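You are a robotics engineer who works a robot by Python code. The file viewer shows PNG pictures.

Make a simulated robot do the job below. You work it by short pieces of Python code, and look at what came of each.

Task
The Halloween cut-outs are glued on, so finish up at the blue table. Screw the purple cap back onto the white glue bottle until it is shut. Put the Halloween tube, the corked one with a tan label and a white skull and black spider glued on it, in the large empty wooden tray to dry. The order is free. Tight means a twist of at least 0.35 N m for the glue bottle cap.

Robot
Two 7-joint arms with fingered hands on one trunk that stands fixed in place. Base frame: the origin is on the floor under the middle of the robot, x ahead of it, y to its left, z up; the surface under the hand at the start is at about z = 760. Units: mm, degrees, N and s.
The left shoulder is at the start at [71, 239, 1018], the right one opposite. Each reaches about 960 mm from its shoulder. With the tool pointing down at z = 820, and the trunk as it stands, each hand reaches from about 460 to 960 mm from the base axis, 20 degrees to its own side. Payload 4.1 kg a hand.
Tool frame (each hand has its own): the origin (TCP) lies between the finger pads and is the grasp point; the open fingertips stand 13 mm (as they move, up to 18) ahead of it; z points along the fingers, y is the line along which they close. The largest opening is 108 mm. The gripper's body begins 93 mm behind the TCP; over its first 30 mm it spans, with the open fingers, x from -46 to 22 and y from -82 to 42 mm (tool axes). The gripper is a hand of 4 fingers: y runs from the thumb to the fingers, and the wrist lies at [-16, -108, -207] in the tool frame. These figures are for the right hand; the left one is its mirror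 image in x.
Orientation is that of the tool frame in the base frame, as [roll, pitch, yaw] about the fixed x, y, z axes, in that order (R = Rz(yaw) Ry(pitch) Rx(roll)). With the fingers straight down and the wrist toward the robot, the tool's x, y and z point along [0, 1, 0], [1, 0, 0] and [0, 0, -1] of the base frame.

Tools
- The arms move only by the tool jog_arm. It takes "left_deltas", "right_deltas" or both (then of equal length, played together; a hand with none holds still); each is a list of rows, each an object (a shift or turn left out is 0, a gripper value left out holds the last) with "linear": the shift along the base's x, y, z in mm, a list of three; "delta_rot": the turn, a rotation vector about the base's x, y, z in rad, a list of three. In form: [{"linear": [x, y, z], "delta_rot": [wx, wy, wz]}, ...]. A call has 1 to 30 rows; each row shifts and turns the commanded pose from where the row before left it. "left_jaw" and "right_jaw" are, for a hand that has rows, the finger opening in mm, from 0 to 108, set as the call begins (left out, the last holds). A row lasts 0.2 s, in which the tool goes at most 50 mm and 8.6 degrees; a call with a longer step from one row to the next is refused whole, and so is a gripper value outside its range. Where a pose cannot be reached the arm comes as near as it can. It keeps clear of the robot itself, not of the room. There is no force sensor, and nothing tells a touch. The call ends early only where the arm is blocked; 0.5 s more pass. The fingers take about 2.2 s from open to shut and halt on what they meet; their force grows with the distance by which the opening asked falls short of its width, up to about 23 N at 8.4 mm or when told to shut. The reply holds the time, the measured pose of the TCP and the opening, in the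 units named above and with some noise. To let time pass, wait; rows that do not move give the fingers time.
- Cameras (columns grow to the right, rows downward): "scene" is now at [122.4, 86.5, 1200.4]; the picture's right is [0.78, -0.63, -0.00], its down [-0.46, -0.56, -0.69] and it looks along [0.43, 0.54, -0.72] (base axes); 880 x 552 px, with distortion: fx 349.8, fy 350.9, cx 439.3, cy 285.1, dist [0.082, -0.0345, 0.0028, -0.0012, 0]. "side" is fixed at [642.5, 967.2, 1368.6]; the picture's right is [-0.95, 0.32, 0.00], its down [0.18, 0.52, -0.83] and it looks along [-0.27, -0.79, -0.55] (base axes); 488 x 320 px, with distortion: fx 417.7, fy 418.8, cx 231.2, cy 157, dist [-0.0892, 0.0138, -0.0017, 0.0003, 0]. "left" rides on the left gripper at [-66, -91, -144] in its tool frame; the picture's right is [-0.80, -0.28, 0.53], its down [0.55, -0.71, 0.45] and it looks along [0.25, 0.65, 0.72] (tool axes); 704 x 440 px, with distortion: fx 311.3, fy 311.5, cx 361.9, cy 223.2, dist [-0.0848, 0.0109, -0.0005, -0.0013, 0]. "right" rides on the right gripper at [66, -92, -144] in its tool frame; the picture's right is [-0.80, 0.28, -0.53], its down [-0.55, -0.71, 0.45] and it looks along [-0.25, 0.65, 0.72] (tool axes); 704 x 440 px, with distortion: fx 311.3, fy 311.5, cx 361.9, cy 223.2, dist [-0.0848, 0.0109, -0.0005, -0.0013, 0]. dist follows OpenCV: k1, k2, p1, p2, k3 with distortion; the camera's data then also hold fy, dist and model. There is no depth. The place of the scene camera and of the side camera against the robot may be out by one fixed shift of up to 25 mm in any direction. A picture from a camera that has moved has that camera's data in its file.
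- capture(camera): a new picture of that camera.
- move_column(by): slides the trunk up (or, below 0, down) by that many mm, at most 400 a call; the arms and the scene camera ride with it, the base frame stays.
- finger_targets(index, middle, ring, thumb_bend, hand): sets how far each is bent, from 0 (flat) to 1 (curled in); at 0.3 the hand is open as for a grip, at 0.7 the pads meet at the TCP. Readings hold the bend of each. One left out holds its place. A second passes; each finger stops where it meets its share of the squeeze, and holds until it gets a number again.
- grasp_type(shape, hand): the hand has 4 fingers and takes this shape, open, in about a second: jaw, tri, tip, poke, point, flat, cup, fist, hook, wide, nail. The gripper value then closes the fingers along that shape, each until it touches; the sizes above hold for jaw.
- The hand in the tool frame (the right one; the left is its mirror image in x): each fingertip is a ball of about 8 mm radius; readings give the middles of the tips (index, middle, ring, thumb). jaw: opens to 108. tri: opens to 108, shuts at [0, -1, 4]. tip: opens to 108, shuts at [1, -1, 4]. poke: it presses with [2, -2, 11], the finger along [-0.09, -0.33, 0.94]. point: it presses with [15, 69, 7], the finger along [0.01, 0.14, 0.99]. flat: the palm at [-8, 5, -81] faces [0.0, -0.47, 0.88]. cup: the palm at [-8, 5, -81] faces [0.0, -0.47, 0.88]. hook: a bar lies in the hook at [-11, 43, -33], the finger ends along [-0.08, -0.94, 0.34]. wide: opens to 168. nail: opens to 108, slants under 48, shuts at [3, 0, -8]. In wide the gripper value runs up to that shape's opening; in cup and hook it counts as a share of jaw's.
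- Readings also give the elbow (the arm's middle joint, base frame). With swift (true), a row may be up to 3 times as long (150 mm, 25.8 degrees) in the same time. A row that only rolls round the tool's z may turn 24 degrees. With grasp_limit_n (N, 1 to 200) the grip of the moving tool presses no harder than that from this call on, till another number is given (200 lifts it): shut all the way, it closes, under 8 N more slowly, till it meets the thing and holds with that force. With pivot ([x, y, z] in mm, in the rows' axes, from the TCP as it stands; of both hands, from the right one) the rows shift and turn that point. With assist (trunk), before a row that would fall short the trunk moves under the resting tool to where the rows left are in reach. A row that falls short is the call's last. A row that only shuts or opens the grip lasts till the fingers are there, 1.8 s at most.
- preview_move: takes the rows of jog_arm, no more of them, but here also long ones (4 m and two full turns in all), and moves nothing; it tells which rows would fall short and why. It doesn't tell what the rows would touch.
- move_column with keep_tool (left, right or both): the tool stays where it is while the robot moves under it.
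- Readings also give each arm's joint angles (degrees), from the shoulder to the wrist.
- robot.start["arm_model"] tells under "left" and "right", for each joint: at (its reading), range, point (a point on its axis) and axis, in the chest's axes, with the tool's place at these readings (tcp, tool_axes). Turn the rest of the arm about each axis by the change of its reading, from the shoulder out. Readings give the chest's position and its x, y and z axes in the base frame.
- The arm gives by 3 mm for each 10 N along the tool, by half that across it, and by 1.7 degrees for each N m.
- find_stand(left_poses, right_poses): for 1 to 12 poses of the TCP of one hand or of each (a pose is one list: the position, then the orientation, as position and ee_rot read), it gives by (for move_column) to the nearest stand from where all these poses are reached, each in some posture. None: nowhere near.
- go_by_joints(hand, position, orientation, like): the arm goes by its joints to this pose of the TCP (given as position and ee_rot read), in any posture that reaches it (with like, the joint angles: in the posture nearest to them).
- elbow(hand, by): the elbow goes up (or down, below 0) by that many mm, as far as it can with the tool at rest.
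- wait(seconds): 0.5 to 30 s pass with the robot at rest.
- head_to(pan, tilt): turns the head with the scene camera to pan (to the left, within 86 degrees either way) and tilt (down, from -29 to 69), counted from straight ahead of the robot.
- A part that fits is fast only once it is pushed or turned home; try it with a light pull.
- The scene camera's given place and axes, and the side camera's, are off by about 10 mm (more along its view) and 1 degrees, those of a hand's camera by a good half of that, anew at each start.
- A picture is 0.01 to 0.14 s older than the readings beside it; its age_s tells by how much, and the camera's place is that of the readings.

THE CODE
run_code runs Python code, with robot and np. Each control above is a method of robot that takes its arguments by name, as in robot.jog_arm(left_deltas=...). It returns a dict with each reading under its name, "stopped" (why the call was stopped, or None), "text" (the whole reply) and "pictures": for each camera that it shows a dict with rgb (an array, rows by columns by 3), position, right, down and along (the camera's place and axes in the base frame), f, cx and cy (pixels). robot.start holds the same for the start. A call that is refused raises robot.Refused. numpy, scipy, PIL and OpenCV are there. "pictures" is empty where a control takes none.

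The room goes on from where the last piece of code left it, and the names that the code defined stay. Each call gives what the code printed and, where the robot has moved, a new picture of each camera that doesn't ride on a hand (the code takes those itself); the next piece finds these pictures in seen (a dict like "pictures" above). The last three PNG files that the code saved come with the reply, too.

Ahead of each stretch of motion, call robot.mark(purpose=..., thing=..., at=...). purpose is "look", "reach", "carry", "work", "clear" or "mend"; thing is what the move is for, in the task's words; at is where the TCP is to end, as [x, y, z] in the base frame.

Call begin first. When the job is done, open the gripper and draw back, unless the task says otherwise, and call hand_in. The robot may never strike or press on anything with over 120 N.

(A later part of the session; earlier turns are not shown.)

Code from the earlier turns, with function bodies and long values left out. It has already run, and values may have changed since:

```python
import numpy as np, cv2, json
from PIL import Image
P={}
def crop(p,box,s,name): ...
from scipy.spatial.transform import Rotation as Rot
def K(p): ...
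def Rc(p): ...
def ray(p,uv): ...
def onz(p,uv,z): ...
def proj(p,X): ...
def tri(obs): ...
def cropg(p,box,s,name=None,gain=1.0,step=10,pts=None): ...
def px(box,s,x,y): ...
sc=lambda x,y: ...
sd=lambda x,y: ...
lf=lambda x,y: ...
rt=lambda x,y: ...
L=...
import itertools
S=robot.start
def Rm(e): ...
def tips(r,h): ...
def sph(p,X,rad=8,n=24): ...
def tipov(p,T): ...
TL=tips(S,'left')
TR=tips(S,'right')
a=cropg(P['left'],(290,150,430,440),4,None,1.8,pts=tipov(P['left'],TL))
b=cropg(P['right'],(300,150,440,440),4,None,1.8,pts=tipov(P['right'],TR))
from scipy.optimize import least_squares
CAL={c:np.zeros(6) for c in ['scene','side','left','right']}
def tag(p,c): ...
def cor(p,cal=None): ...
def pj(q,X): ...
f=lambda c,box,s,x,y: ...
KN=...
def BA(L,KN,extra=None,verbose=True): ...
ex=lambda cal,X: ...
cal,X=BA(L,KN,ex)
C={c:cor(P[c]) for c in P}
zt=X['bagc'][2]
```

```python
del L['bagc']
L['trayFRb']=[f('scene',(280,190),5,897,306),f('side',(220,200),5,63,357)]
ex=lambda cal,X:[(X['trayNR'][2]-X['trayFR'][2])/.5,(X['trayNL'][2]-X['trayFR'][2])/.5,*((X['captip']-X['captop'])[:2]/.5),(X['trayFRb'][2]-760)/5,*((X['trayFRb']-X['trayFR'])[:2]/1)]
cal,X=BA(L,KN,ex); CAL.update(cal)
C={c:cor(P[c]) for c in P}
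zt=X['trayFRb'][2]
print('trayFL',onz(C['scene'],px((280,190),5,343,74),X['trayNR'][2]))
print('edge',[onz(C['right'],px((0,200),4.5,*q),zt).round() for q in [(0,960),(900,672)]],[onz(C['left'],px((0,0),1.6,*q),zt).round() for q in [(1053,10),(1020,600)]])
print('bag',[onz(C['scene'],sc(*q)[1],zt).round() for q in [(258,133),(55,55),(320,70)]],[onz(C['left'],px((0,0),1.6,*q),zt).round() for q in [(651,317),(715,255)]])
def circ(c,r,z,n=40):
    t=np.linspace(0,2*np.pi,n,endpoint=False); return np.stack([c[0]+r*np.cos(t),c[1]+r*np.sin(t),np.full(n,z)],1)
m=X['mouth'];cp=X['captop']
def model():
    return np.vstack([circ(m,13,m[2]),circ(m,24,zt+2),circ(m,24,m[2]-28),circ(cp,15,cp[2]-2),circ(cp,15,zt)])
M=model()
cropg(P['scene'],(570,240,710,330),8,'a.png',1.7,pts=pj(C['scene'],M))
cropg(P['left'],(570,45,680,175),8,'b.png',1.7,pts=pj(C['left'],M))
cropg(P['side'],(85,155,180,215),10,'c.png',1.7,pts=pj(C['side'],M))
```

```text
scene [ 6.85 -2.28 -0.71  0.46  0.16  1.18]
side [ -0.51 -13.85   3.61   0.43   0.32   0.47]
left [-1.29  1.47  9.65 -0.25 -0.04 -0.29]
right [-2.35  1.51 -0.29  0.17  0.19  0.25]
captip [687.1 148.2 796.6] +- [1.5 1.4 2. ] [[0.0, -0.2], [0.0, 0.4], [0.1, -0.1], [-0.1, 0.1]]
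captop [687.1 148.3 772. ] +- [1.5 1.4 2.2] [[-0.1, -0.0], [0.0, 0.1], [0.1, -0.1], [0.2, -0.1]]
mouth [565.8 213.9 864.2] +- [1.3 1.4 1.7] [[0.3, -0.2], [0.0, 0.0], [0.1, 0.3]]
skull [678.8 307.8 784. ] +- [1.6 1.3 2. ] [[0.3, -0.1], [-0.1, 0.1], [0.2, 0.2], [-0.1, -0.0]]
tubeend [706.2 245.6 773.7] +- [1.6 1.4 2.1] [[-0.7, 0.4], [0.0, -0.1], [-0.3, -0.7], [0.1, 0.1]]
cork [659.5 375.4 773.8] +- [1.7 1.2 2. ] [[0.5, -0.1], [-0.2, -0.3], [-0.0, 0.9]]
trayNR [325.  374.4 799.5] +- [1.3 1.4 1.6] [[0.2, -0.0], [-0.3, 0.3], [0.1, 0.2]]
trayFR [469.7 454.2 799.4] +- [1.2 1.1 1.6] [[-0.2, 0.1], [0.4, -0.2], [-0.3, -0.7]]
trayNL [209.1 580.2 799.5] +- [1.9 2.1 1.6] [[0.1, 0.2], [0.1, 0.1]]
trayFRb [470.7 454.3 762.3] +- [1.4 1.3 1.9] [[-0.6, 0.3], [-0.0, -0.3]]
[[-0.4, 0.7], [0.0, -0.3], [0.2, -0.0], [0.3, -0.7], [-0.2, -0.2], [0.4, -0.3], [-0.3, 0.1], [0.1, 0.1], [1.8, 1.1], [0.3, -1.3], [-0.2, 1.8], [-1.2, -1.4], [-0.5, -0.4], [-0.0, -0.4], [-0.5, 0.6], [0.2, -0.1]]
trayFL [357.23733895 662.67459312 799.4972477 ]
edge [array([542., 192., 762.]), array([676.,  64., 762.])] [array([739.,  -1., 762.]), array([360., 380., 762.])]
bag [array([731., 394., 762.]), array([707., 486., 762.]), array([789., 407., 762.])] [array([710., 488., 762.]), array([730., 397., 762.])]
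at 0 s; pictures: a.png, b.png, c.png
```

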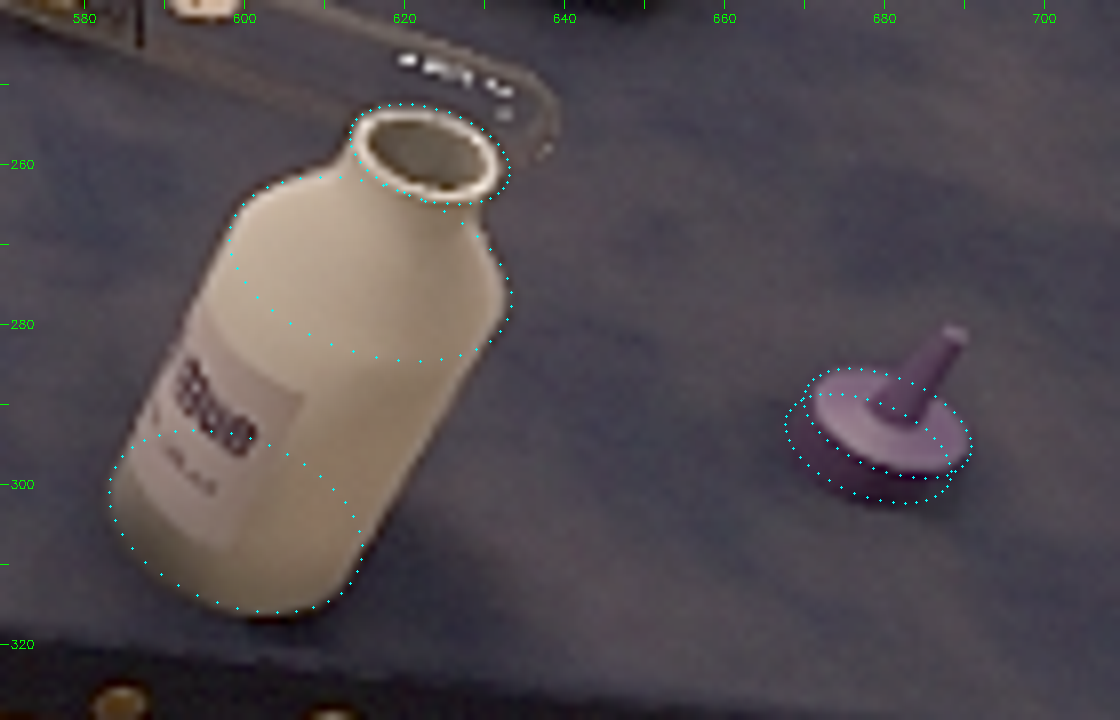

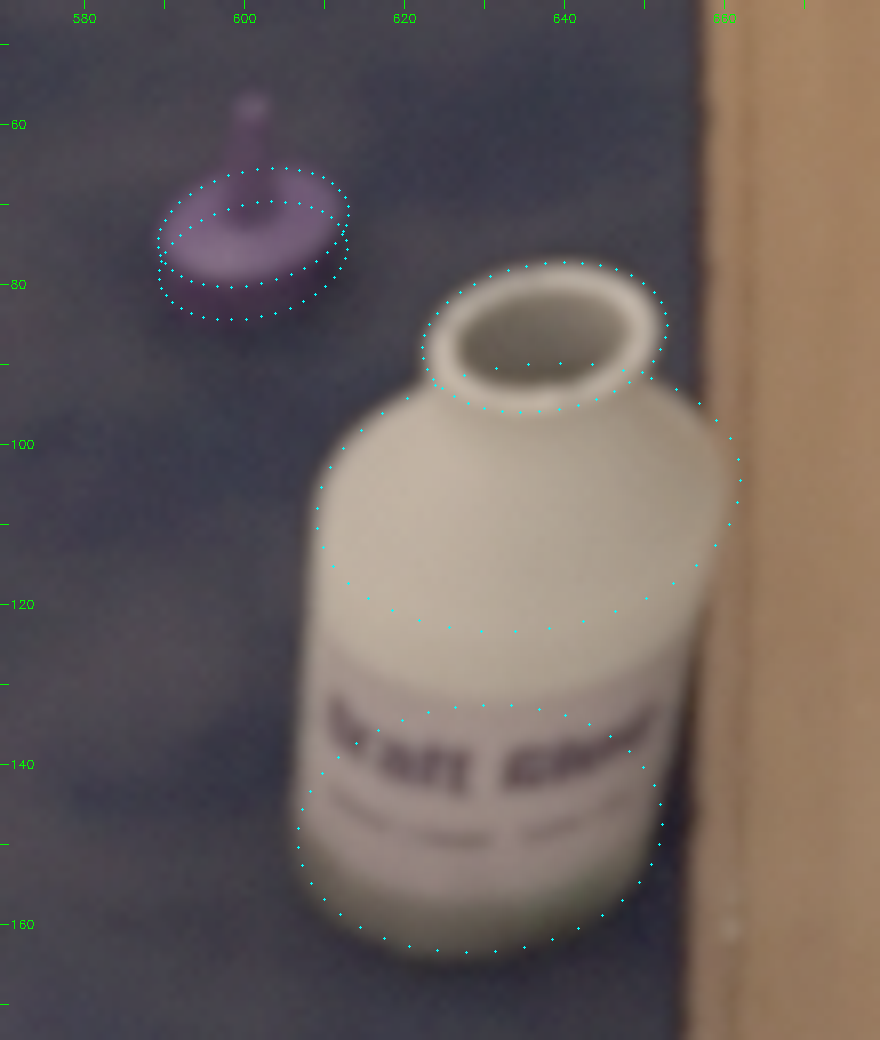

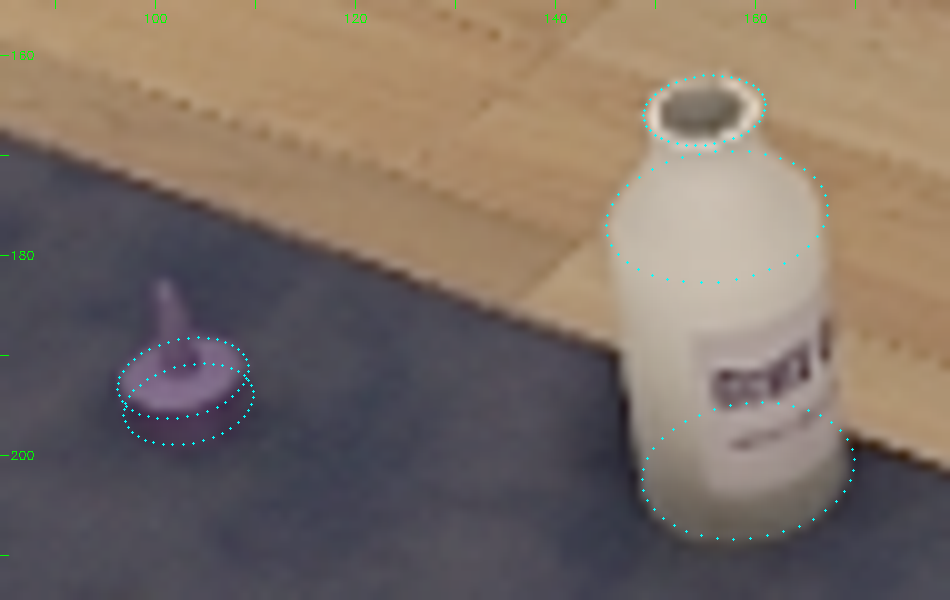

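```python
AM=S['arm_model']
def fk(h,q,chest=None,full=False):
    a=AM[h];T=np.eye(4);pts=[]
    for i in range(7):
        ax=np.array(a['axis'][i]);ax=ax/np.linalg.norm(ax);p=np.array(a['point'][i])
        pts.append(T[:3,:3]@p+T[:3,3])
        R=Rot.from_rotvec(ax*np.radians(q[i]-a['at'][i])).as_matrix();M=np.eye(4);M[:3,:3]=R;M[:3,3]=p-R@p;T=T@M
    c=np.array(S['chest position'] if chest is None else chest);A=np.array(S['chest axes']).T
    pos=c+A@(T[:3,:3]@np.array(a['tcp'])+T[:3,3]);R=A@T[:3,:3]@np.array(a['tool_axes']).T
    if full: return pos,R,[c+A@p for p in pts]
    return pos,R
def ik(h,pos,R,q0,chest=None,w=0.02):
    rg=np.array(AM[h]['range']);q0=np.clip(q0,rg[:,0]+3.1,rg[:,1]-3.1)
    def res(q):
        p,r=fk(h,q,chest);return np.concatenate([p-pos,Rot.from_matrix(r@R.T).as_rotvec()*300,w*(q-q0)])
    s=least_squares(res,q0,bounds=(rg[:,0]+3,rg[:,1]-3));return s.x,np.linalg.norm(s.fun[:6])
def down(yaw): return Rm([180,0,yaw])
def sidepose(h,psi,tilt):
    psi,tilt=np.radians([psi,tilt]);z=np.array([np.cos(psi)*np.cos(tilt),np.sin(psi)*np.cos(tilt),-np.sin(tilt)])
    y=np.array([-np.sin(psi),np.cos(psi),0])*(1 if h=='left' else -1);return np.stack([np.cross(y,z),y,z],1)
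for h in ['left','right']: print(fk(h,S[h+'_joint angles'])[0],S[h+'_position'])
def pv(**k):
    r=robot.preview_move(**k);print(r['text']);return r
def row(p0,R0,p1,R1): return {'linear':[float(v) for v in np.array(p1)-p0],'delta_rot':[float(v) for v in Rot.from_matrix(R1@R0.T).as_rotvec()]}
B=np.array([565.8,213.9,880])
for h,y0 in [('left',90),('right',130)]:
  for dz in [0,150]:
    ch=np.array(S['chest position'])+[0,0,dz]
    q,e=ik(h,B,down(y0),np.array(S[h+'_joint angles']),ch)
    print(h,dz,y0,q.round(),round(e,1))
    for sg in [1,-1]:
        qq=q.copy()
        for k in range(1,13):
            qq,e=ik(h,B,down(y0+sg*15*k),qq,ch)
            if e>2: break
            if k%2==0: print('   ',y0+sg*15*k,qq.round(),fk(h,qq,ch,True)[2][3].round())
```

```text
[ 444.83972478  500.19899597 1025.62065959] [449.6, 503.4, 1021.5]
[ 692.0370458    13.20171972 1070.36749636] [697.2, 17.1, 1067.9]
left 0 90 [  46.   48.  -27.  136.   47. -112.   64.] 0.0
    120 [  68.   61.  -57.  136.   57. -112.  110.] [ 371.  495. 1012.]
    150 [  90.   60.  -80.  130.   77. -112.  146.] [ 395.  455. 1115.]
    180 [ 115.   52. -108.  119.  103.  -97.  169.] [ 393.  376. 1231.]
    210 [ 134.   31. -140.  103.  139.  -77.  169.] [ 372.  224. 1309.]
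    60 [ 42.  51. -18. 133.  62. -97.  34.] [322. 497. 871.]
    30 [ 42.  50. -12. 124.  82. -93.   2.] [324. 496. 874.]
    0 [  47.   47.  -12.  113.   99. -101.  -27.] [351. 476. 884.]
    -30 [  54.   46.  -17.  101.  111. -112.  -52.] [381. 454. 913.]
    -60 [  70.   53.  -43.   93.  125. -112.  -83.] [ 402.  456. 1008.]
    -90 [  89.   53.  -72.   91.  132. -112. -117.] [ 418.  424. 1101.]
left 150 90 [  27.   38.  -31.  130.   22. -100.   53.] 0.0
    120 [  41.   47.  -52.  130.   26. -112.   97.] [326. 468. 986.]
    150 [  69.   52.  -81.  126.   55. -112.  147.] [ 400.  454. 1129.]
    60 [ 26.  46. -26. 129.  44. -83.  26.] [252. 488. 936.]
    30 [ 29.  49. -23. 122.  69. -78.  -7.] [265. 504. 965.]
    0 [ 36.  48. -23. 111.  89. -87. -39.] [301. 491. 984.]
    -30 [  44.   45.  -27.  100.  100. -101.  -65.] [ 343.  462. 1002.]
    -60 [  53.   44.  -38.   93.  106. -112.  -90.] [ 382.  439. 1038.]
    -90 [  67.   46.  -61.   91.  112. -112. -117.] [ 416.  424. 1112.]
right 0 130 [  97.   19.  -70.   81. -109.   67. -134.] 0.0
    100 [ 102.   13.  -73.   78. -115.   82. -102.] [ 460. -152. 1114.]
    70 [ 106.    5.  -74.   67. -114.   98.  -79.] [ 442.  -95. 1118.]
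    40 [ 108.   -4.  -73.   49. -111.  111.  -63.] [ 416.  -38. 1106.]
    10 [ 118.  -16. -110.   19.  -67.  112.  -52.] [ 363.   32. 1108.]
right 150 130 [  86.   15.  -78.   80. -122.   58. -129.] 0.0
    100 [  89.    8.  -78.   78. -130.   77.  -97.] [ 464. -146. 1160.]
    70 [  90.   -1.  -77.   66. -129.   94.  -76.] [ 446.  -90. 1154.]
    40 [  91.  -10.  -73.   47. -127.  107.  -60.] [ 417.  -35. 1145.]
at 0 s; pictures: none, as the robot has not moved
```

```python
from scipy.spatial.transform import Slerp
CMD={h:[np.array(S[h+'_position']),Rm(S[h+'_ee_rot'])] for h in ['left','right']}
LAST=S
def bez(ctrl,t):
    c=np.array(ctrl,float)
    while len(c)>1: c=c[:-1]*(1-t)+c[1:]*t
    return c[0]
def path(h,p1,R1=None,via=(),n=None,vmax=42,wmax=7.5,start=None,rspan=(0,1),ease=True):
    p0,R0=start or CMD[h]; R1=R0 if R1 is None else R1
    ctrl=[p0,*via,p1];rv=Rot.from_matrix(R1@R0.T).as_rotvec()
    tt=np.linspace(0,1,201);cur=np.array([bez(ctrl,t) for t in tt]);sl=np.r_[0,np.cumsum(np.linalg.norm(np.diff(cur,axis=0),axis=1))]
    for N in ([n] if n else range(1,61)):
        u=np.linspace(0,1,N+1);s=(0.35*u+0.65*(1-np.cos(np.pi*u))/2) if ease else u
        ps=[np.array([np.interp(v*sl[-1],sl,cur[:,k]) for k in range(3)]) for v in s]
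        a=np.clip((s-rspan[0])/(rspan[1]-rspan[0]),0,1)
        if n or (np.linalg.norm(np.diff(ps,axis=0),axis=1).max()<=vmax and np.degrees(np.linalg.norm(rv))*np.diff(a).max()<=wmax): break
    return [{'linear':(ps[i+1]-ps[i]).tolist(),'delta_rot':(rv*(a[i+1]-a[i])).tolist()} for i in range(N)]
def endof(rows,start):
    p,R=start[0].copy(),start[1].copy()
    for r in rows:
        p=p+np.array(r.get('linear',[0,0,0]));R=Rot.from_rotvec(r.get('delta_rot',[0,0,0])).as_matrix()@R
    return [p,R]
def Z(n): return [{'linear':[0,0,0],'delta_rot':[0,0,0]} for _ in range(n)]
def show(r,hs=('left','right')):
    print('clock',r['clock'],'stopped',r['stopped'],'chest',r.get('chest position'))
    for h in hs:
        dp=np.array(r[h+'_position'])-CMD[h][0];dr=np.degrees(Rot.from_matrix(Rm(r[h+'_ee_rot'])@CMD[h][1].T).as_rotvec())
        print(h,r[h+'_position'],r[h+'_ee_rot'],'w',r[h+'_grip_width'],'err',dp.round(1),dr.round(2),'\n   tips',r[h+'_fingertips'],'bend',r[h+'_bend'],'\n   q',r[h+'_joint angles'],'elbow',r[h+'_elbow'])
def jog(left=None,right=None,quiet=False,**k):
    global LAST
    if left: k['left_deltas']=left
    if right: k['right_deltas']=right
    r=robot.jog_arm(**k);LAST=r
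    for h,rows in (('left',left),('right',right)):
        if rows: CMD[h]=endof(rows,CMD[h])
    if r['stopped'] or 'short' in r['text']: print('!!',r['text'])
    if not quiet: show(r,[h for h,x in (('left',left),('right',right)) if x])
    return r
def cap(c): return tag(robot.capture(camera=c)['pictures'][c],c)
TG=np.array([682.5,311.5,781]);TY=109.8
r1=path('left',TG+[0,0,65],down(TY),via=[[640,330,1000]])
e1=endof(r1,CMD['left'])
pv(left_deltas=r1+[row(*e1,TG,down(TY)),row(TG,down(TY),TG+[0,0,110],down(TY)),row(TG+[0,0,110],down(TY),[340,518,890],down(119)),{'linear':[0,0,-105]},{'linear':[0,0,105]},row([340,518,890],down(119),[687,148,900],down(110)),{'linear':[0,0,-120]}])
print(len(r1))
for psi in [45,60,75]:
  for tilt in [5]:
    Rs=sidepose('right',psi,tilt);G=np.array([565.8,213.9,814]);pre=G-100*Rs[:,2]
    print(psi,tilt,pre.round(),np.degrees(Rot.from_matrix(Rs@CMD['right'][1].T).magnitude()))
    pv(right_deltas=[row(*CMD['right'],pre,Rs),row(pre,Rs,G,Rs)])
    q=np.array(S['right_joint angles'])
    for t in np.linspace(0,1,21):
        R_=Rot.from_rotvec(Rot.from_matrix(Rs@CMD['right'][1].T).as_rotvec()*t).as_matrix()@CMD['right'][1]
        q,e=ik('right',CMD['right'][0]*(1-t)+pre*t,R_,q)
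    print(q.round(),e);q,e=ik('right',G,Rs,q);print(q.round(),e,np.round(fk('right',q,None,True)[2])[[3,5]])
```

```text
left hand would fall short: row 16, 17, 18, 19, 20 (row 16: joint 1, 4 at its end (1 is at the shoulder); short by 99.0 mm and 2.0 degrees; another posture of the arm reaches the last pose; with assist the robot looks for a place from which the rows are in reach)
left fingertips at the last pose, as now bent (base frame): [[746.0, 159.0, 779.0], [741.0, 177.0, 779.0], [735.0, 194.0, 783.0], [626.0, 132.0, 780.0]]
13
45 5 [495. 143. 823.] 94.17057265775112
every row is in reach
right fingertips at the last pose, as now bent (base frame): [[610.0, 172.0, 823.0], [610.0, 170.0, 804.0], [606.0, 166.0, 786.0], [521.0, 256.0, 807.0]]
[ 114.   -6. -114.  114. -149.  112.   57.] 0.0064417182829568514
[ 113.   -8. -114.   95. -152.   98.   48.] 0.0028365006082861485 [[ 404.  -18. 1103.]
 [ 343.  144.  816.]]
60 5 [516. 128. 823.] 89.20613934136732
every row is in reach
right fingertips at the last pose, as now bent (base frame): [[619.0, 185.0, 823.0], [619.0, 183.0, 804.0], [616.0, 179.0, 786.0], [511.0, 243.0, 807.0]]
[ 123.   -9. -129.  120. -159.  100.   73.] 0.0010102713705346896
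[ 122.  -11. -127.  101. -157.   87.   65.] 0.002913048080872408 [[ 372.   11. 1142.]
 [ 368.   88.  816.]]
75 5 [540. 118. 823.] 86.0786282851131
right hand would fall short: row 2 (row 2: the arm would meet the robot's body; short by 30.0 mm and 0.0 degrees; another posture of the arm reaches the last pose; with assist the robot looks for a place from which the rows are in reach)
right fingertips at the last pose, as now bent (base frame): [[624.0, 201.0, 823.0], [624.0, 199.0, 804.0], [623.0, 193.0, 786.0], [505.0, 229.0, 807.0]]
[  12.    5.  -24.  118. -161.   40.  -99.] 0.0015919614834401105
[   9.  -17.  -20.  103. -161.   35. -122.] 0.014520133639734893 [[ 152. -116.  664.]
 [ 408.   41.  816.]]
at 0 s; pictures: scene, side
```

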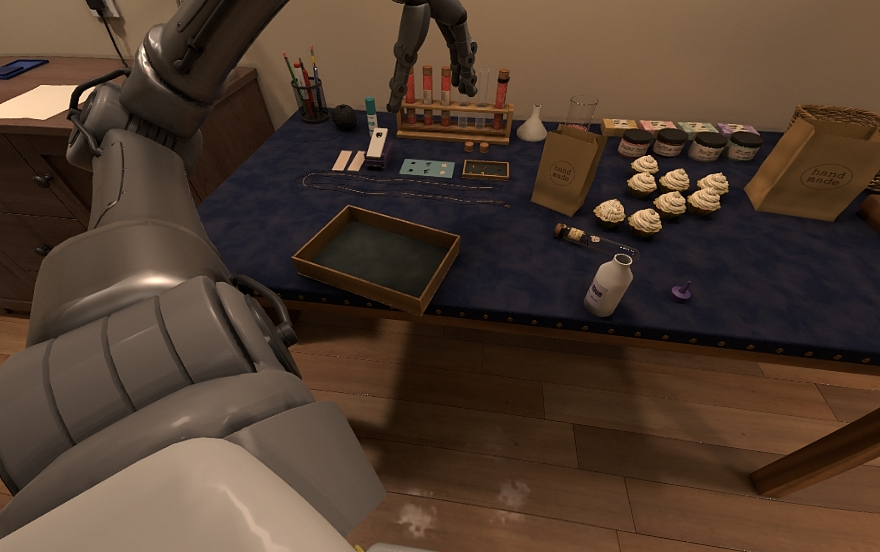

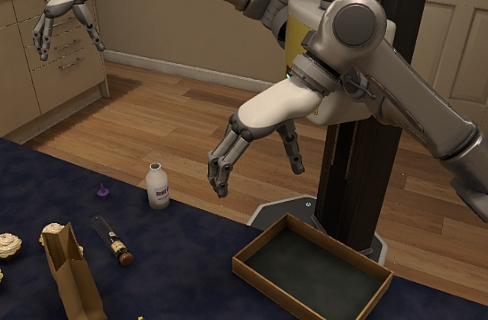

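```python
def sim(h,poses,q=None,chest=None,start=None,n=8,pr=True):
    q=np.array(LAST[h+'_joint angles']) if q is None else q; p0,R0=start or CMD[h]
    for p,R in poses:
        rv=Rot.from_matrix(R@R0.T).as_rotvec();em=0
        for t in np.linspace(0,1,n+1)[1:]:
            q,e=ik(h,p0*(1-t)+np.array(p)*t,Rot.from_rotvec(rv*t).as_matrix()@R0,q,chest);em=max(em,e)
        if pr: print(np.round(p),q.round(),round(em,1),'elb',fk(h,q,chest,True)[2][3].round())
        p0,R0=np.array(p,float),R
    return q
def rowsof(h,poses):
    out=[];c=CMD[h]
    for p,R in poses: out.append(row(*c,p,R));c=(np.array(p,float),R)
    return out
for yaw,T in [(119,[345,520]),(100,[345,520]),(90,[345,520]),(75,[345,515]),(100,[360,515])]:
    ps=[(TG+[0,0,65],down(TY)),(TG,down(TY)),(TG+[0,0,80],down(TY)),([*T,850],down(yaw)),([*T,786],down(yaw)),([*T,860],down(yaw)),([600,330,900],down(100)),([687,148,860],down(100)),([687,148,780],down(100))]
    print('--',yaw,T);t=robot.preview_move(left_deltas=rowsof('left',ps))['text'];print(t.split('\n')[0])
    sim('left',ps)
```

```text
-- 119 [345, 520]
left hand would fall short: row 4, 5, 6, 7, 8, 9 (row 4: joint 1, 4 at its end (1 is at the shoulder); short by 90.0 mm and 2.0 degrees; another posture of the arm reaches the last pose; with assist the robot looks for a place from which the rows are in reach)
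[682. 312. 846.] [ 50.  55. -37. 112.  42. -97.  69.] 0.0 elb [342. 501. 919.]
[682. 312. 781.] [ 45.  54. -40. 111.  36. -92.  70.] 0.0 elb [327. 501. 886.]
[682. 312. 861.] [ 52.  56. -36. 112.  43. -99.  69.] 0.0 elb [346. 501. 926.]
[345 520 850] [  -9.   54.   40.  141.   57. -112.   43.] 43.2 elb [ 45. 561. 811.]
[345 520 786] [  -6.   38.   35.  141.   38. -112.   29.] 43.3 elb [ 53. 487. 726.]
[345 520 860] [-63.  83.  59. 141.  64. -68.  64.] 43.3 elb [ -63.  601. 1063.]
[600 330 900] [-63. 133.  60. 123.  66. -53.  83.] 31.0 elb [ 229.  530. 1198.]
[687 148 860] [-63. 144.  59. 122.  58. -45. 101.] 111.1 elb [ 281.  483. 1211.]
[687 148 780] [-63. 144.  49. 124.  46. -39. 110.] 142.9 elb [ 280.  486. 1206.]
-- 100 [345, 520]
left hand would fall short: row 4, 5, 6, 7, 8, 9 (row 4: joint 1, 4 at its end (1 is at the shoulder); short by 52.0 mm and 1.0 degrees; another posture of the arm reaches the last pose; with assist the robot looks for a place from which the rows are in reach)
[682. 312. 846.] [ 50.  55. -37. 112.  42. -97.  69.] 0.0 elb [342. 501. 919.]
[682. 312. 781.] [ 45.  54. -40. 111.  36. -92.  70.] 0.0 elb [327. 501. 886.]
[682. 312. 861.] [ 52.  56. -36. 112.  43. -99.  69.] 0.0 elb [346. 501. 926.]
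[345 520 850] [-63.  78.  58. 141.  70. -59.  41.] 18.8 elb [ -90.  592. 1046.]
[345 520 786] [-63.  78.  42. 141.  53. -50.  48.] 18.8 elb [ -90.  593. 1039.]
[345 520 860] [-63.  78.  61. 141.  72. -60.  40.] 18.8 elb [ -90.  592. 1048.]
[600 330 900] [-63. 133.  60. 123.  66. -53.  83.] 17.2 elb [ 229.  530. 1198.]
[687 148 860] [-63. 144.  59. 122.  58. -45. 101.] 111.1 elb [ 281.  483. 1211.]
[687 148 780] [-63. 144.  49. 124.  46. -39. 110.] 142.9 elb [ 280.  486. 1206.]
-- 90 [345, 520]
left hand would fall short: row 8, 9 (row 8: joint 1, 2 at its end (1 is at the shoulder); short by 111.0 mm and 0.0 degrees; another posture of the arm reaches the last pose; with assist the robot looks for a place from which the rows are in reach)
[682. 312. 846.] [ 50.  55. -37. 112.  42. -97.  69.] 0.0 elb [342. 501. 919.]
[682. 312. 781.] [ 45.  54. -40. 111.  36. -92.  70.] 0.0 elb [327. 501. 886.]
[682. 312. 861.] [ 52.  56. -36. 112.  43. -99.  69.] 0.0 elb [346. 501. 926.]
[345 520 850] [-63.  76.  60. 141.  76. -56.  28.] 6.8 elb [ -99.  589. 1041.]
[345 520 786] [-63.  76.  45. 141.  61. -47.  33.] 6.9 elb [ -99.  589. 1034.]
[345 520 860] [-63.  76.  62. 141.  78. -57.  28.] 6.9 elb [ -99.  589. 1043.]
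[600 330 900] [-63. 133.  59. 123.  66. -53.  83.] 7.7 elb [ 229.  530. 1198.]
[687 148 860] [-63. 144.  59. 122.  58. -45. 101.] 111.1 elb [ 281.  483. 1211.]
[687 148 780] [-63. 144.  49. 124.  46. -39. 110.] 142.9 elb [ 280.  486. 1206.]
-- 75 [345, 515]
every row is in reach
[682. 312. 846.] [ 50.  55. -37. 112.  42. -97.  69.] 0.0 elb [342. 501. 919.]
[682. 312. 781.] [ 45.  54. -40. 111.  36. -92.  70.] 0.0 elb [327. 501. 886.]
[682. 312. 861.] [ 52.  56. -36. 112.  43. -99.  69.] 0.0 elb [346. 501. 926.]
[345 515 850] [-25.  59.  52. 140.  85. -89.   6.] 0.0 elb [-38. 574. 861.]
[345 515 786] [-27.  53.  43. 140.  76. -84.   1.] 0.0 elb [-56. 548. 826.]
[345 515 860] [-25.  60.  53. 140.  86. -89.   7.] 0.0 elb [-35. 577. 867.]
[600 330 900] [-41. 142.  31. 124.  68. -39.  91.] 0.1 elb [ 227.  483. 1263.]
[687 148 860] [-63. 144.  59. 122.  58. -45. 101.] 111.1 elb [ 281.  483. 1211.]
[687 148 780] [-63. 144.  49. 124.  46. -39. 110.] 142.9 elb [ 280.  486. 1206.]
-- 100 [360, 515]
left hand would fall short: row 5, 6, 8, 9 (row 5: joint 1, 4 at its end (1 is at the shoulder); short by 66.0 mm and 0.0 degrees; another posture of the arm reaches the last pose; with assist the robot looks for a place from which the rows are in reach)
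[682. 312. 846.] [ 50.  55. -37. 112.  42. -97.  69.] 0.0 elb [342. 501. 919.]
[682. 312. 781.] [ 45.  54. -40. 111.  36. -92.  70.] 0.0 elb [327. 501. 886.]
[682. 312. 861.] [ 52.  56. -36. 112.  43. -99.  69.] 0.0 elb [346. 501. 926.]
[360 515 850] [-63.  80.  57. 141.  68. -58.  45.] 14.6 elb [ -75.  597. 1055.]
[360 515 786] [-63.  81.  41. 141.  50. -49.  53.] 14.6 elb [ -73.  599. 1049.]
[360 515 860] [-63.  80.  59. 141.  70. -59.  44.] 14.6 elb [ -75.  597. 1057.]
[600 330 900] [-63. 133.  60. 123.  66. -53.  83.] 12.4 elb [ 229.  530. 1198.]
[687 148 860] [-63. 144.  59. 122.  58. -45. 101.] 111.1 elb [ 281.  483. 1211.]
[687 148 780] [-63. 144.  49. 124.  46. -39. 110.] 142.9 elb [ 280.  486. 1206.]
at 0 s; pictures: scene, side
```

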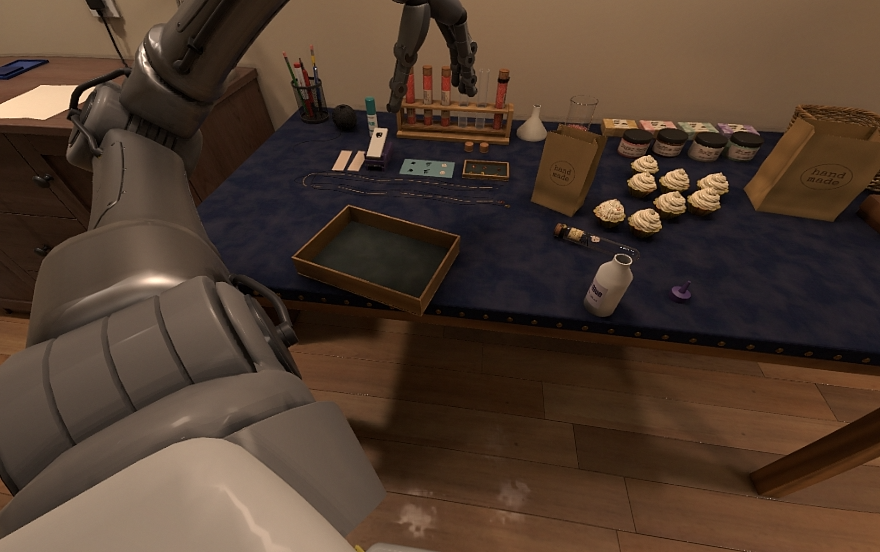

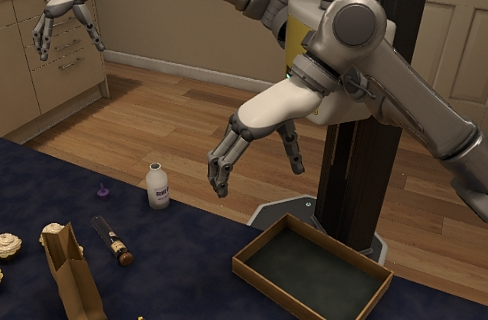

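```python
def pv(**k):
    r=robot.preview_move(**k);print(r['text'].split('\n')[0]);return r
for dz in [150,220,280]:
    ch=np.array(S['chest position'])+[0,0,dz]
    print('=====',dz)
    q=np.array(S['left_joint angles'])
    for t in np.linspace(0,1,8): q,e=ik('left',*CMD['left'],q,np.array(S['chest position'])+[0,0,dz*t])
    print(q.round(),e)
    yaw=100;T=[345,520]
    ps=[(TG+[0,0,65],down(TY)),(TG,down(TY)),([*T,850],down(yaw)),([*T,786],down(yaw)),([600,330,900],down(100)),([687,148,780],down(120)),([566,214,885],down(130))]+[([566,214,875],down(y)) for y in (90,30,-30,-60,30,120)]
    sim('left',ps,q,ch,n=5)
    q=np.array(S['right_joint angles'])
    for t in np.linspace(0,1,8): q,e=ik('right',*CMD['right'],q,np.array(S['chest position'])+[0,0,dz*t])
    for psi in [50,70]:
        Rs=sidepose('right',psi,8);G=np.array([565.8,213.9,814]);pre=G-100*Rs[:,2]
        sim('right',[(pre,Rs),(G,Rs)],q,ch,n=12)
```

```text
===== 150
[ -8.  70.  30. 134.  70. -88.  30.] 0.0005715462473856732
[682. 312. 846.] [ 33.  40. -30. 104.  20. -90.  59.] 0.0 elb [298. 448. 935.]
[682. 312. 781.] [ 29.  38. -33.  99.  16. -82.  60.] 0.0 elb [280. 440. 913.]
[345 520 850] [-40.  58.  21. 140.  41. -63.  36.] 0.0 elb [-103.  555. 1026.]
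[345 520 786] [-37.  53.  12. 134.  33. -58.  33.] 0.0 elb [-105.  533.  988.]
[600 330 900] [ 25.  47. -20. 124.  29. -96.  51.] 0.0 elb [246. 496. 940.]
[687 148 780] [ 38.  19. -42.  91.   4. -97.  76.] 0.0 elb [335. 317. 895.]
[566 214 885] [  54.   52.  -66.  130.   37. -112.  118.] 0.0 elb [ 360.  477. 1057.]
[566 214 875] [ 51.  65. -69. 133.  31. -77.  85.] 0.0 elb [ 310.  537. 1093.]
[566 214 875] [ 61.  74. -75. 123.  76. -38.   5.] 0.0 elb [ 297.  557. 1169.]
[566 214 875] [ 64.  61. -64. 100. 119. -75. -75.] 0.0 elb [ 363.  501. 1141.]
[566 214 875] [ 68.  53. -65.  92. 120. -94. -98.] 0.0 elb [ 398.  459. 1135.]
[566 214 875] [ 54.  72. -65. 123.  76. -44.   3.] 0.0 elb [ 290.  559. 1138.]
[566 214 875] [  44.   49.  -57.  130.   28. -109.  101.] 0.0 elb [ 330.  478. 1004.]
[502. 138. 828.] [  97.  -14. -130.  101. -161.  107.   59.] 0.0 elb [ 406.  -18. 1147.]
[566. 214. 814.] [  96.  -17. -128.   81. -161.   92.   52.] 0.0 elb [ 394.   -4. 1134.]
[532. 121. 828.] [  -7.   -9.  -20.   98. -134.   20. -151.] 8.2 elb [  57. -170.  791.]
[566. 214. 814.] [   2.  -17.  -22.   81. -138.   11. -152.] 0.0 elb [ 109. -118.  806.]
===== 220
[-12.  63.  23. 134.  60. -83.  27.] 0.0008693546961456328
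[682. 312. 846.] [ 27.  32. -27.  98.  12. -83.  54.] 0.0 elb [273. 414. 960.]
[682. 312. 781.] [ 24.  30. -30.  90.   8. -74.  55.] 0.0 elb [259. 403. 944.]
[345 520 850] [-39.  57.   9. 133.  31. -54.  37.] 0.0 elb [-103.  546. 1080.]
[345 520 786] [-35.  51.   2. 126.  25. -49.  34.] 0.0 elb [-102.  524. 1041.]
[600 330 900] [ 18.  41. -22. 119.  21. -88.  48.] 0.0 elb [216. 474. 970.]
[687 148 780] [ 32.  14. -39.  82.  -4. -87.  74.] 0.0 elb [306. 290. 934.]
[566 214 885] [  20.    9.  -25.  114.  -19. -112.   60.] 0.0 elb [232. 276. 890.]
[566 214 875] [ 15.  21. -23. 122.   7. -94.  34.] 0.0 elb [204. 359. 898.]
[566 214 875] [ 21.  37. -18. 117.  59. -82. -17.] 0.0 elb [234. 450. 960.]
[566 214 875] [  37.   38.  -25.   96.   90. -103.  -72.] 0.0 elb [ 324.  434. 1018.]
[566 214 875] [  47.   38.  -37.   89.   96. -112.  -96.] 0.0 elb [ 367.  419. 1058.]
[566 214 875] [ 21.  38. -20. 117.  60. -81. -17.] 0.0 elb [235. 457. 967.]
[566 214 875] [  17.   11.  -24.  116.  -15. -106.   53.] 0.0 elb [217. 290. 886.]
[502. 138. 828.] [  89.  -20. -139.   89. -161.  103.   63.] 1.3 elb [ 383.   -5. 1159.]
[566. 214. 814.] [  89.  -20. -134.   73. -161.   87.   52.] 19.8 elb [ 382.   -4. 1158.]
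[532. 121. 828.] [   1.    3.  -32.   85. -125.    1. -147.] 6.1 elb [ 100. -246.  856.]
[566. 214. 814.] [  10.   -6.  -35.   68. -128.   -7. -145.] 0.0 elb [ 160. -178.  870.]
===== 280
[-14.  58.  17. 132.  52. -78.  24.] 0.0010720375174033026
[682. 312. 846.] [ 23.  26. -24.  90.   6. -75.  50.] 0.0 elb [255. 382. 991.]
[682. 312. 781.] [ 22.  24. -26.  81.   3. -66.  52.] 0.0 elb [246. 368. 980.]
[345 520 850] [-36.  53.   2. 126.  25. -48.  37.] 0.0 elb [-100.  532. 1112.]
[345 520 786] [-33.  48.  -4. 117.  20. -43.  34.] 0.0 elb [ -94.  508. 1075.]
[600 330 900] [ 14.  36. -22. 113.  15. -81.  44.] 0.0 elb [ 192.  449. 1001.]
[687 148 780] [ 29.   9. -36.  73. -10. -77.  73.] 0.0 elb [286. 262. 978.]
[566 214 885] [  16.   14.  -30.  109.  -16. -105.   69.] 0.0 elb [210. 307. 946.]
[566 214 875] [ 13.  28. -32. 117.   7. -83.  43.] 0.0 elb [187. 401. 970.]
[566 214 875] [ 23.  47. -35. 112.  61. -63. -15.] 0.0 elb [ 234.  495. 1062.]
[566 214 875] [ 40.  43. -40.  91.  94. -88. -78.] 0.0 elb [ 328.  456. 1104.]
[566 214 875] [  47.   39.  -47.   83.   96. -103. -103.] 0.0 elb [ 368.  419. 1120.]
[566 214 875] [ 20.  42. -29. 112.  60. -68. -18.] 0.0 elb [ 226.  476. 1037.]
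[566 214 875] [ 13.  10. -25. 110. -17. -96.  55.] 0.0 elb [184. 287. 934.]
[502. 138. 828.] [  83.  -20. -141.   83. -161.   99.   61.] 29.0 elb [ 379.  -16. 1186.]
[566. 214. 814.] [  83.  -20. -136.   67. -161.   83.   51.] 49.3 elb [ 378.  -13. 1188.]
[532. 121. 828.] [   5.    7.  -37.   77. -145.   -8. -120.] 9.9 elb [ 132. -269.  920.]
[566. 214. 814.] [  14.   -5.  -36.   58. -150.  -14. -119.] 0.0 elb [ 185. -182.  936.]
at 0 s; pictures: none, as the robot has not moved
```

```python
robot.mark(purpose='reach',thing='Halloween tube',at=[float(v) for v in TG])
r=robot.move_column(by=150,keep_tool='both');LAST=r;print(r['text'])
show(r)
for yaw,T in [(105,[345,520]),(95,[345,520])]:
    ps=[(TG+[0,0,65],down(TY)),(TG,down(TY)),(TG+[0,0,80],down(TY)),([*T,850],down(yaw)),([*T,786],down(yaw)),([*T,860],down(yaw)),([600,330,900],down(100)),([687,148,860],down(100)),([687,148,780],down(100))]
    pv(left_deltas=rowsof('left',ps))
```

```text
clock: 2.8
left_position: [450.5, 503.7, 1021.2]
left_ee_rot: [-179.7, 0.1, 90.0]
left_grip_width: 107.5
left_shape: jaw
left_bend: [0.3, 0.3, 0.3, 0.3]
left_fingertips: [[-9.3, 60.6, 4.0], [9.7, 61.3, 3.6], [27.5, 62.0, 0.2], [7.3, -61.2, 1.9]]
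left_joint angles: [-8.3, 69.4, 31.0, 135.2, 70.0, -88.7, 30.6]
left_elbow: [63.5, 599.0, 1042.1]
right_position: [696.7, 16.0, 1067.2]
right_ee_rot: [-180.0, 0.1, 90.1]
right_grip_width: 107.8
right_shape: jaw
right_bend: [0.3, 0.3, 0.3, 0.3]
right_fingertips: [[9.3, 61.4, 3.9], [-10.2, 61.4, 4.0], [-27.8, 62.1, 0.5], [-7.2, -61.5, 2.2]]
right_joint angles: [97.5, 36.7, -72.7, 79.6, -111.7, 78.9, -114.6]
right_elbow: [457.7, -310.1, 1272.3]
trunk travel left (down, up): [-675.0, 265.0]
chest position: [5.1, 2.3, 1166.0]
chest axes: [[1.0, 0.0, -0.0034], [0.0, 1.0, -0.0018], [0.0034, 0.0018, 1.0]]
head pan, tilt: [51.0, 46.1]
clock 2.8 stopped None chest [5.1, 2.3, 1166.0]
left [450.5, 503.7, 1021.2] [-179.7, 0.1, 90.0] w 107.5 err [ 0.9  0.3 -0.3] [0. 0. 0.] 
   tips [[-9.3, 60.6, 4.0], [9.7, 61.3, 3.6], [27.5, 62.0, 0.2], [7.3, -61.2, 1.9]] bend [0.3, 0.3, 0.3, 0.3] 
   q [-8.3, 69.4, 31.0, 135.2, 70.0, -88.7, 30.6] elbow [63.5, 599.0, 1042.1]
right [696.7, 16.0, 1067.2] [-180.0, 0.1, 90.1] w 107.8 err [-0.5 -1.1 -0.7] [-0.1 -0.   0. ] 
   tips [[9.3, 61.4, 3.9], [-10.2, 61.4, 4.0], [-27.8, 62.1, 0.5], [-7.2, -61.5, 2.2]] bend [0.3, 0.3, 0.3, 0.3] 
   q [97.5, 36.7, -72.7, 79.6, -111.7, 78.9, -114.6] elbow [457.7, -310.1, 1272.3]
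every row is in reach
every row is in reach
at 3 s; pictures: scene, side
```

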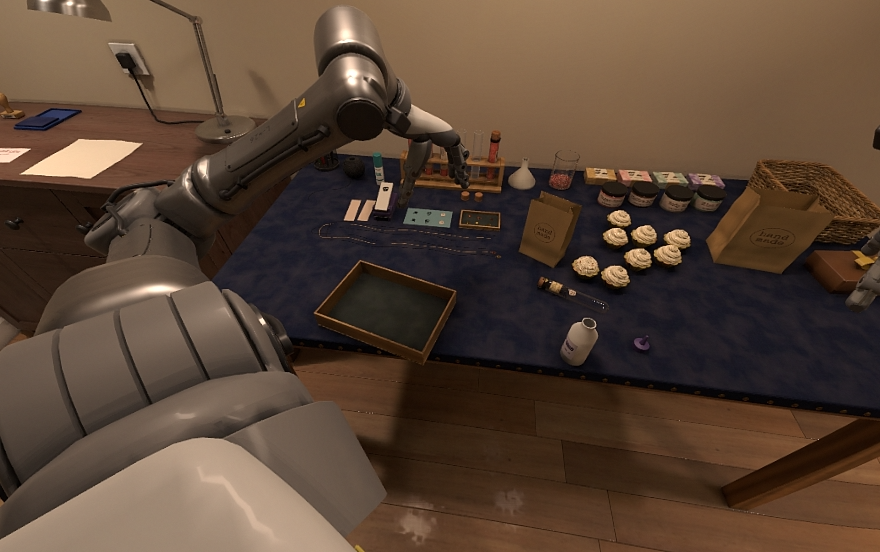

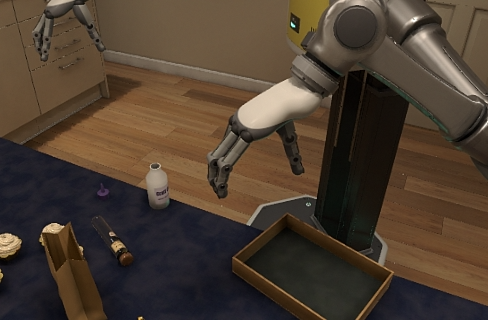

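```python
P1={'scene':cap('scene')}
for h in CMD: CMD[h]=[np.array(LAST[h+'_position']),Rm(LAST[h+'_ee_rot'])]
robot.mark(purpose='reach',thing='Halloween tube',at=[float(v) for v in TG])
r=jog(left=path('left',TG+[0,0,62],down(TY),via=[[650,325,990]]),left_jaw=46)
P2={c:cap(c) for c in ['left','scene','side','right']};R2=r
tubeax=np.linspace([706.2,245.6,773.7],[659.5,375.4,773.8],20)
q=cor(P2['left'])
cropg(P2['left'],(0,0,704,440),1.8,'a.png',1.6,20,pts=np.vstack([pj(q,tubeax),tipov(q,tips(r,'left')),pj(q,model())]))
```

```text
clock 6.5 stopped None chest [5.5, 0.6, 1167.6]
left [680.6, 310.4, 846.8] [179.8, 0.1, 109.5] w 46.8 err [-1.9 -1.1  3.8] [-0.03 -0.22 -0.3 ] 
   tips [[-9.0, 29.3, 3.9], [10.4, 30.1, 3.5], [27.2, 30.7, 0.1], [3.1, -30.9, 2.8]] bend [0.53, 0.53, 0.53, 0.52] 
   q [34.6, 45.4, -36.3, 107.2, 23.9, -87.8, 65.5] elbow [300.4, 473.1, 963.1]
at 7 s; pictures: scene, side, a.png
```

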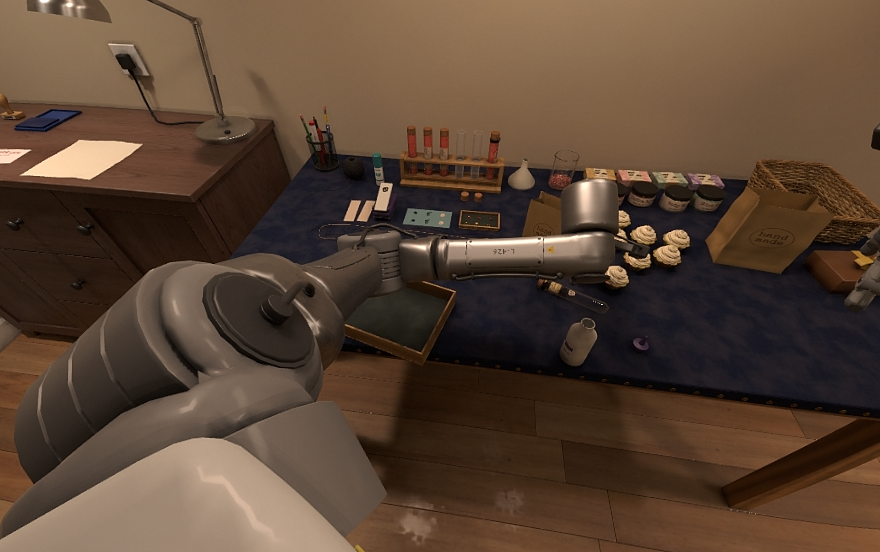

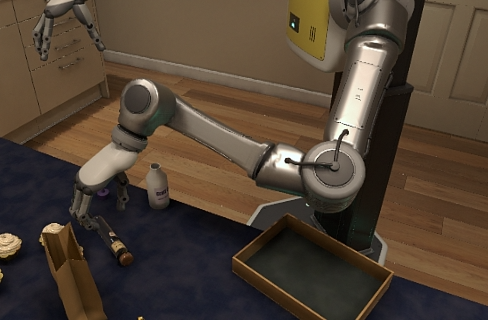

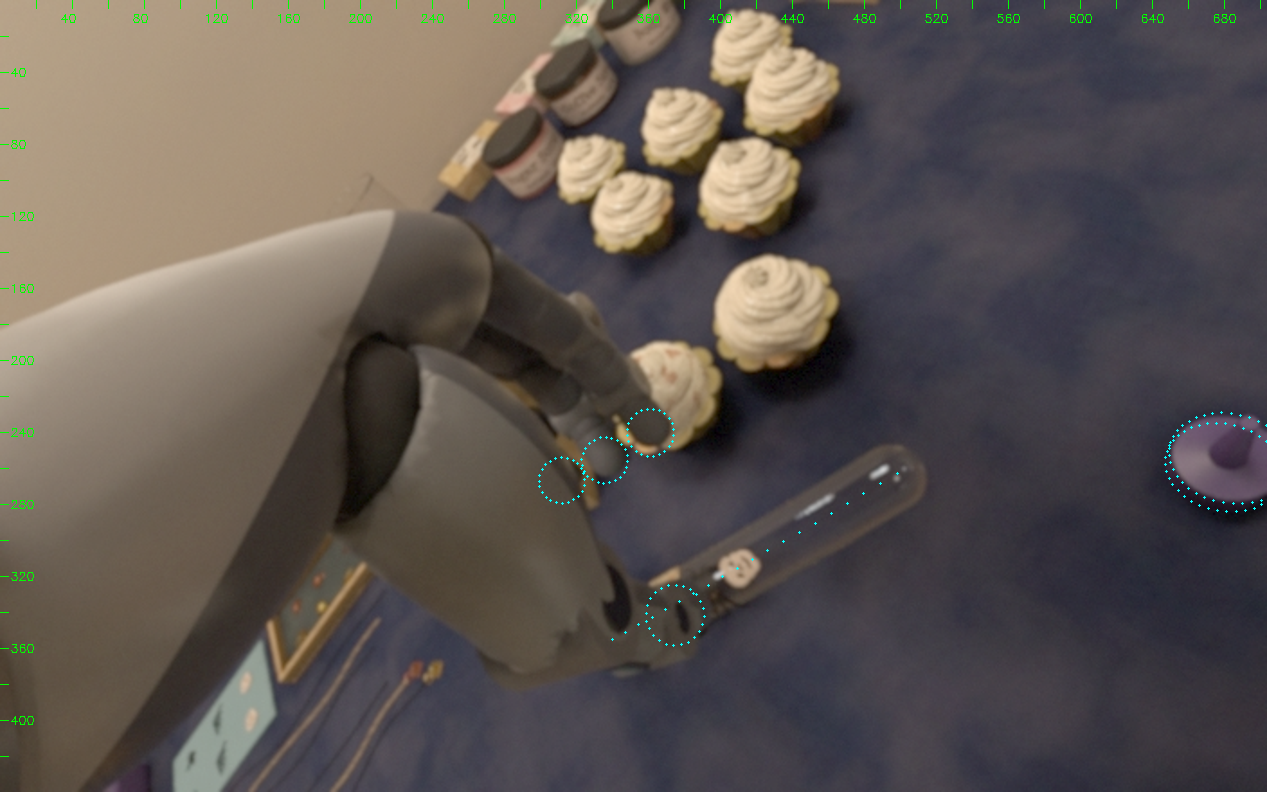

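```python
r=robot.capture(camera='left');print(r['text'][:600]);print(P2['left']['position'],r['pictures']['left']['position'])
cropg(P2['left'],(340,190,540,380),5.5,'a.png',1.6,10)
cropg(P2['left'],(630,210,704,300),9,'b.png',1.6,10)
a=cropg(P2['side'],(60,170,160,275),8,None,1.6,10,pts=tipov(cor(P2['side']),tips(R2,'left')))
b=cropg(P1['scene'],(525,270,665,375),8,None,1.6,10)
Image.fromarray(np.hstack([a,b])).save('c.png')
```

```text
taken
[614.6 216.6 989.8] [614.6 216.6 989.8]
at 7 s; pictures: a.png, b.png, c.png
```

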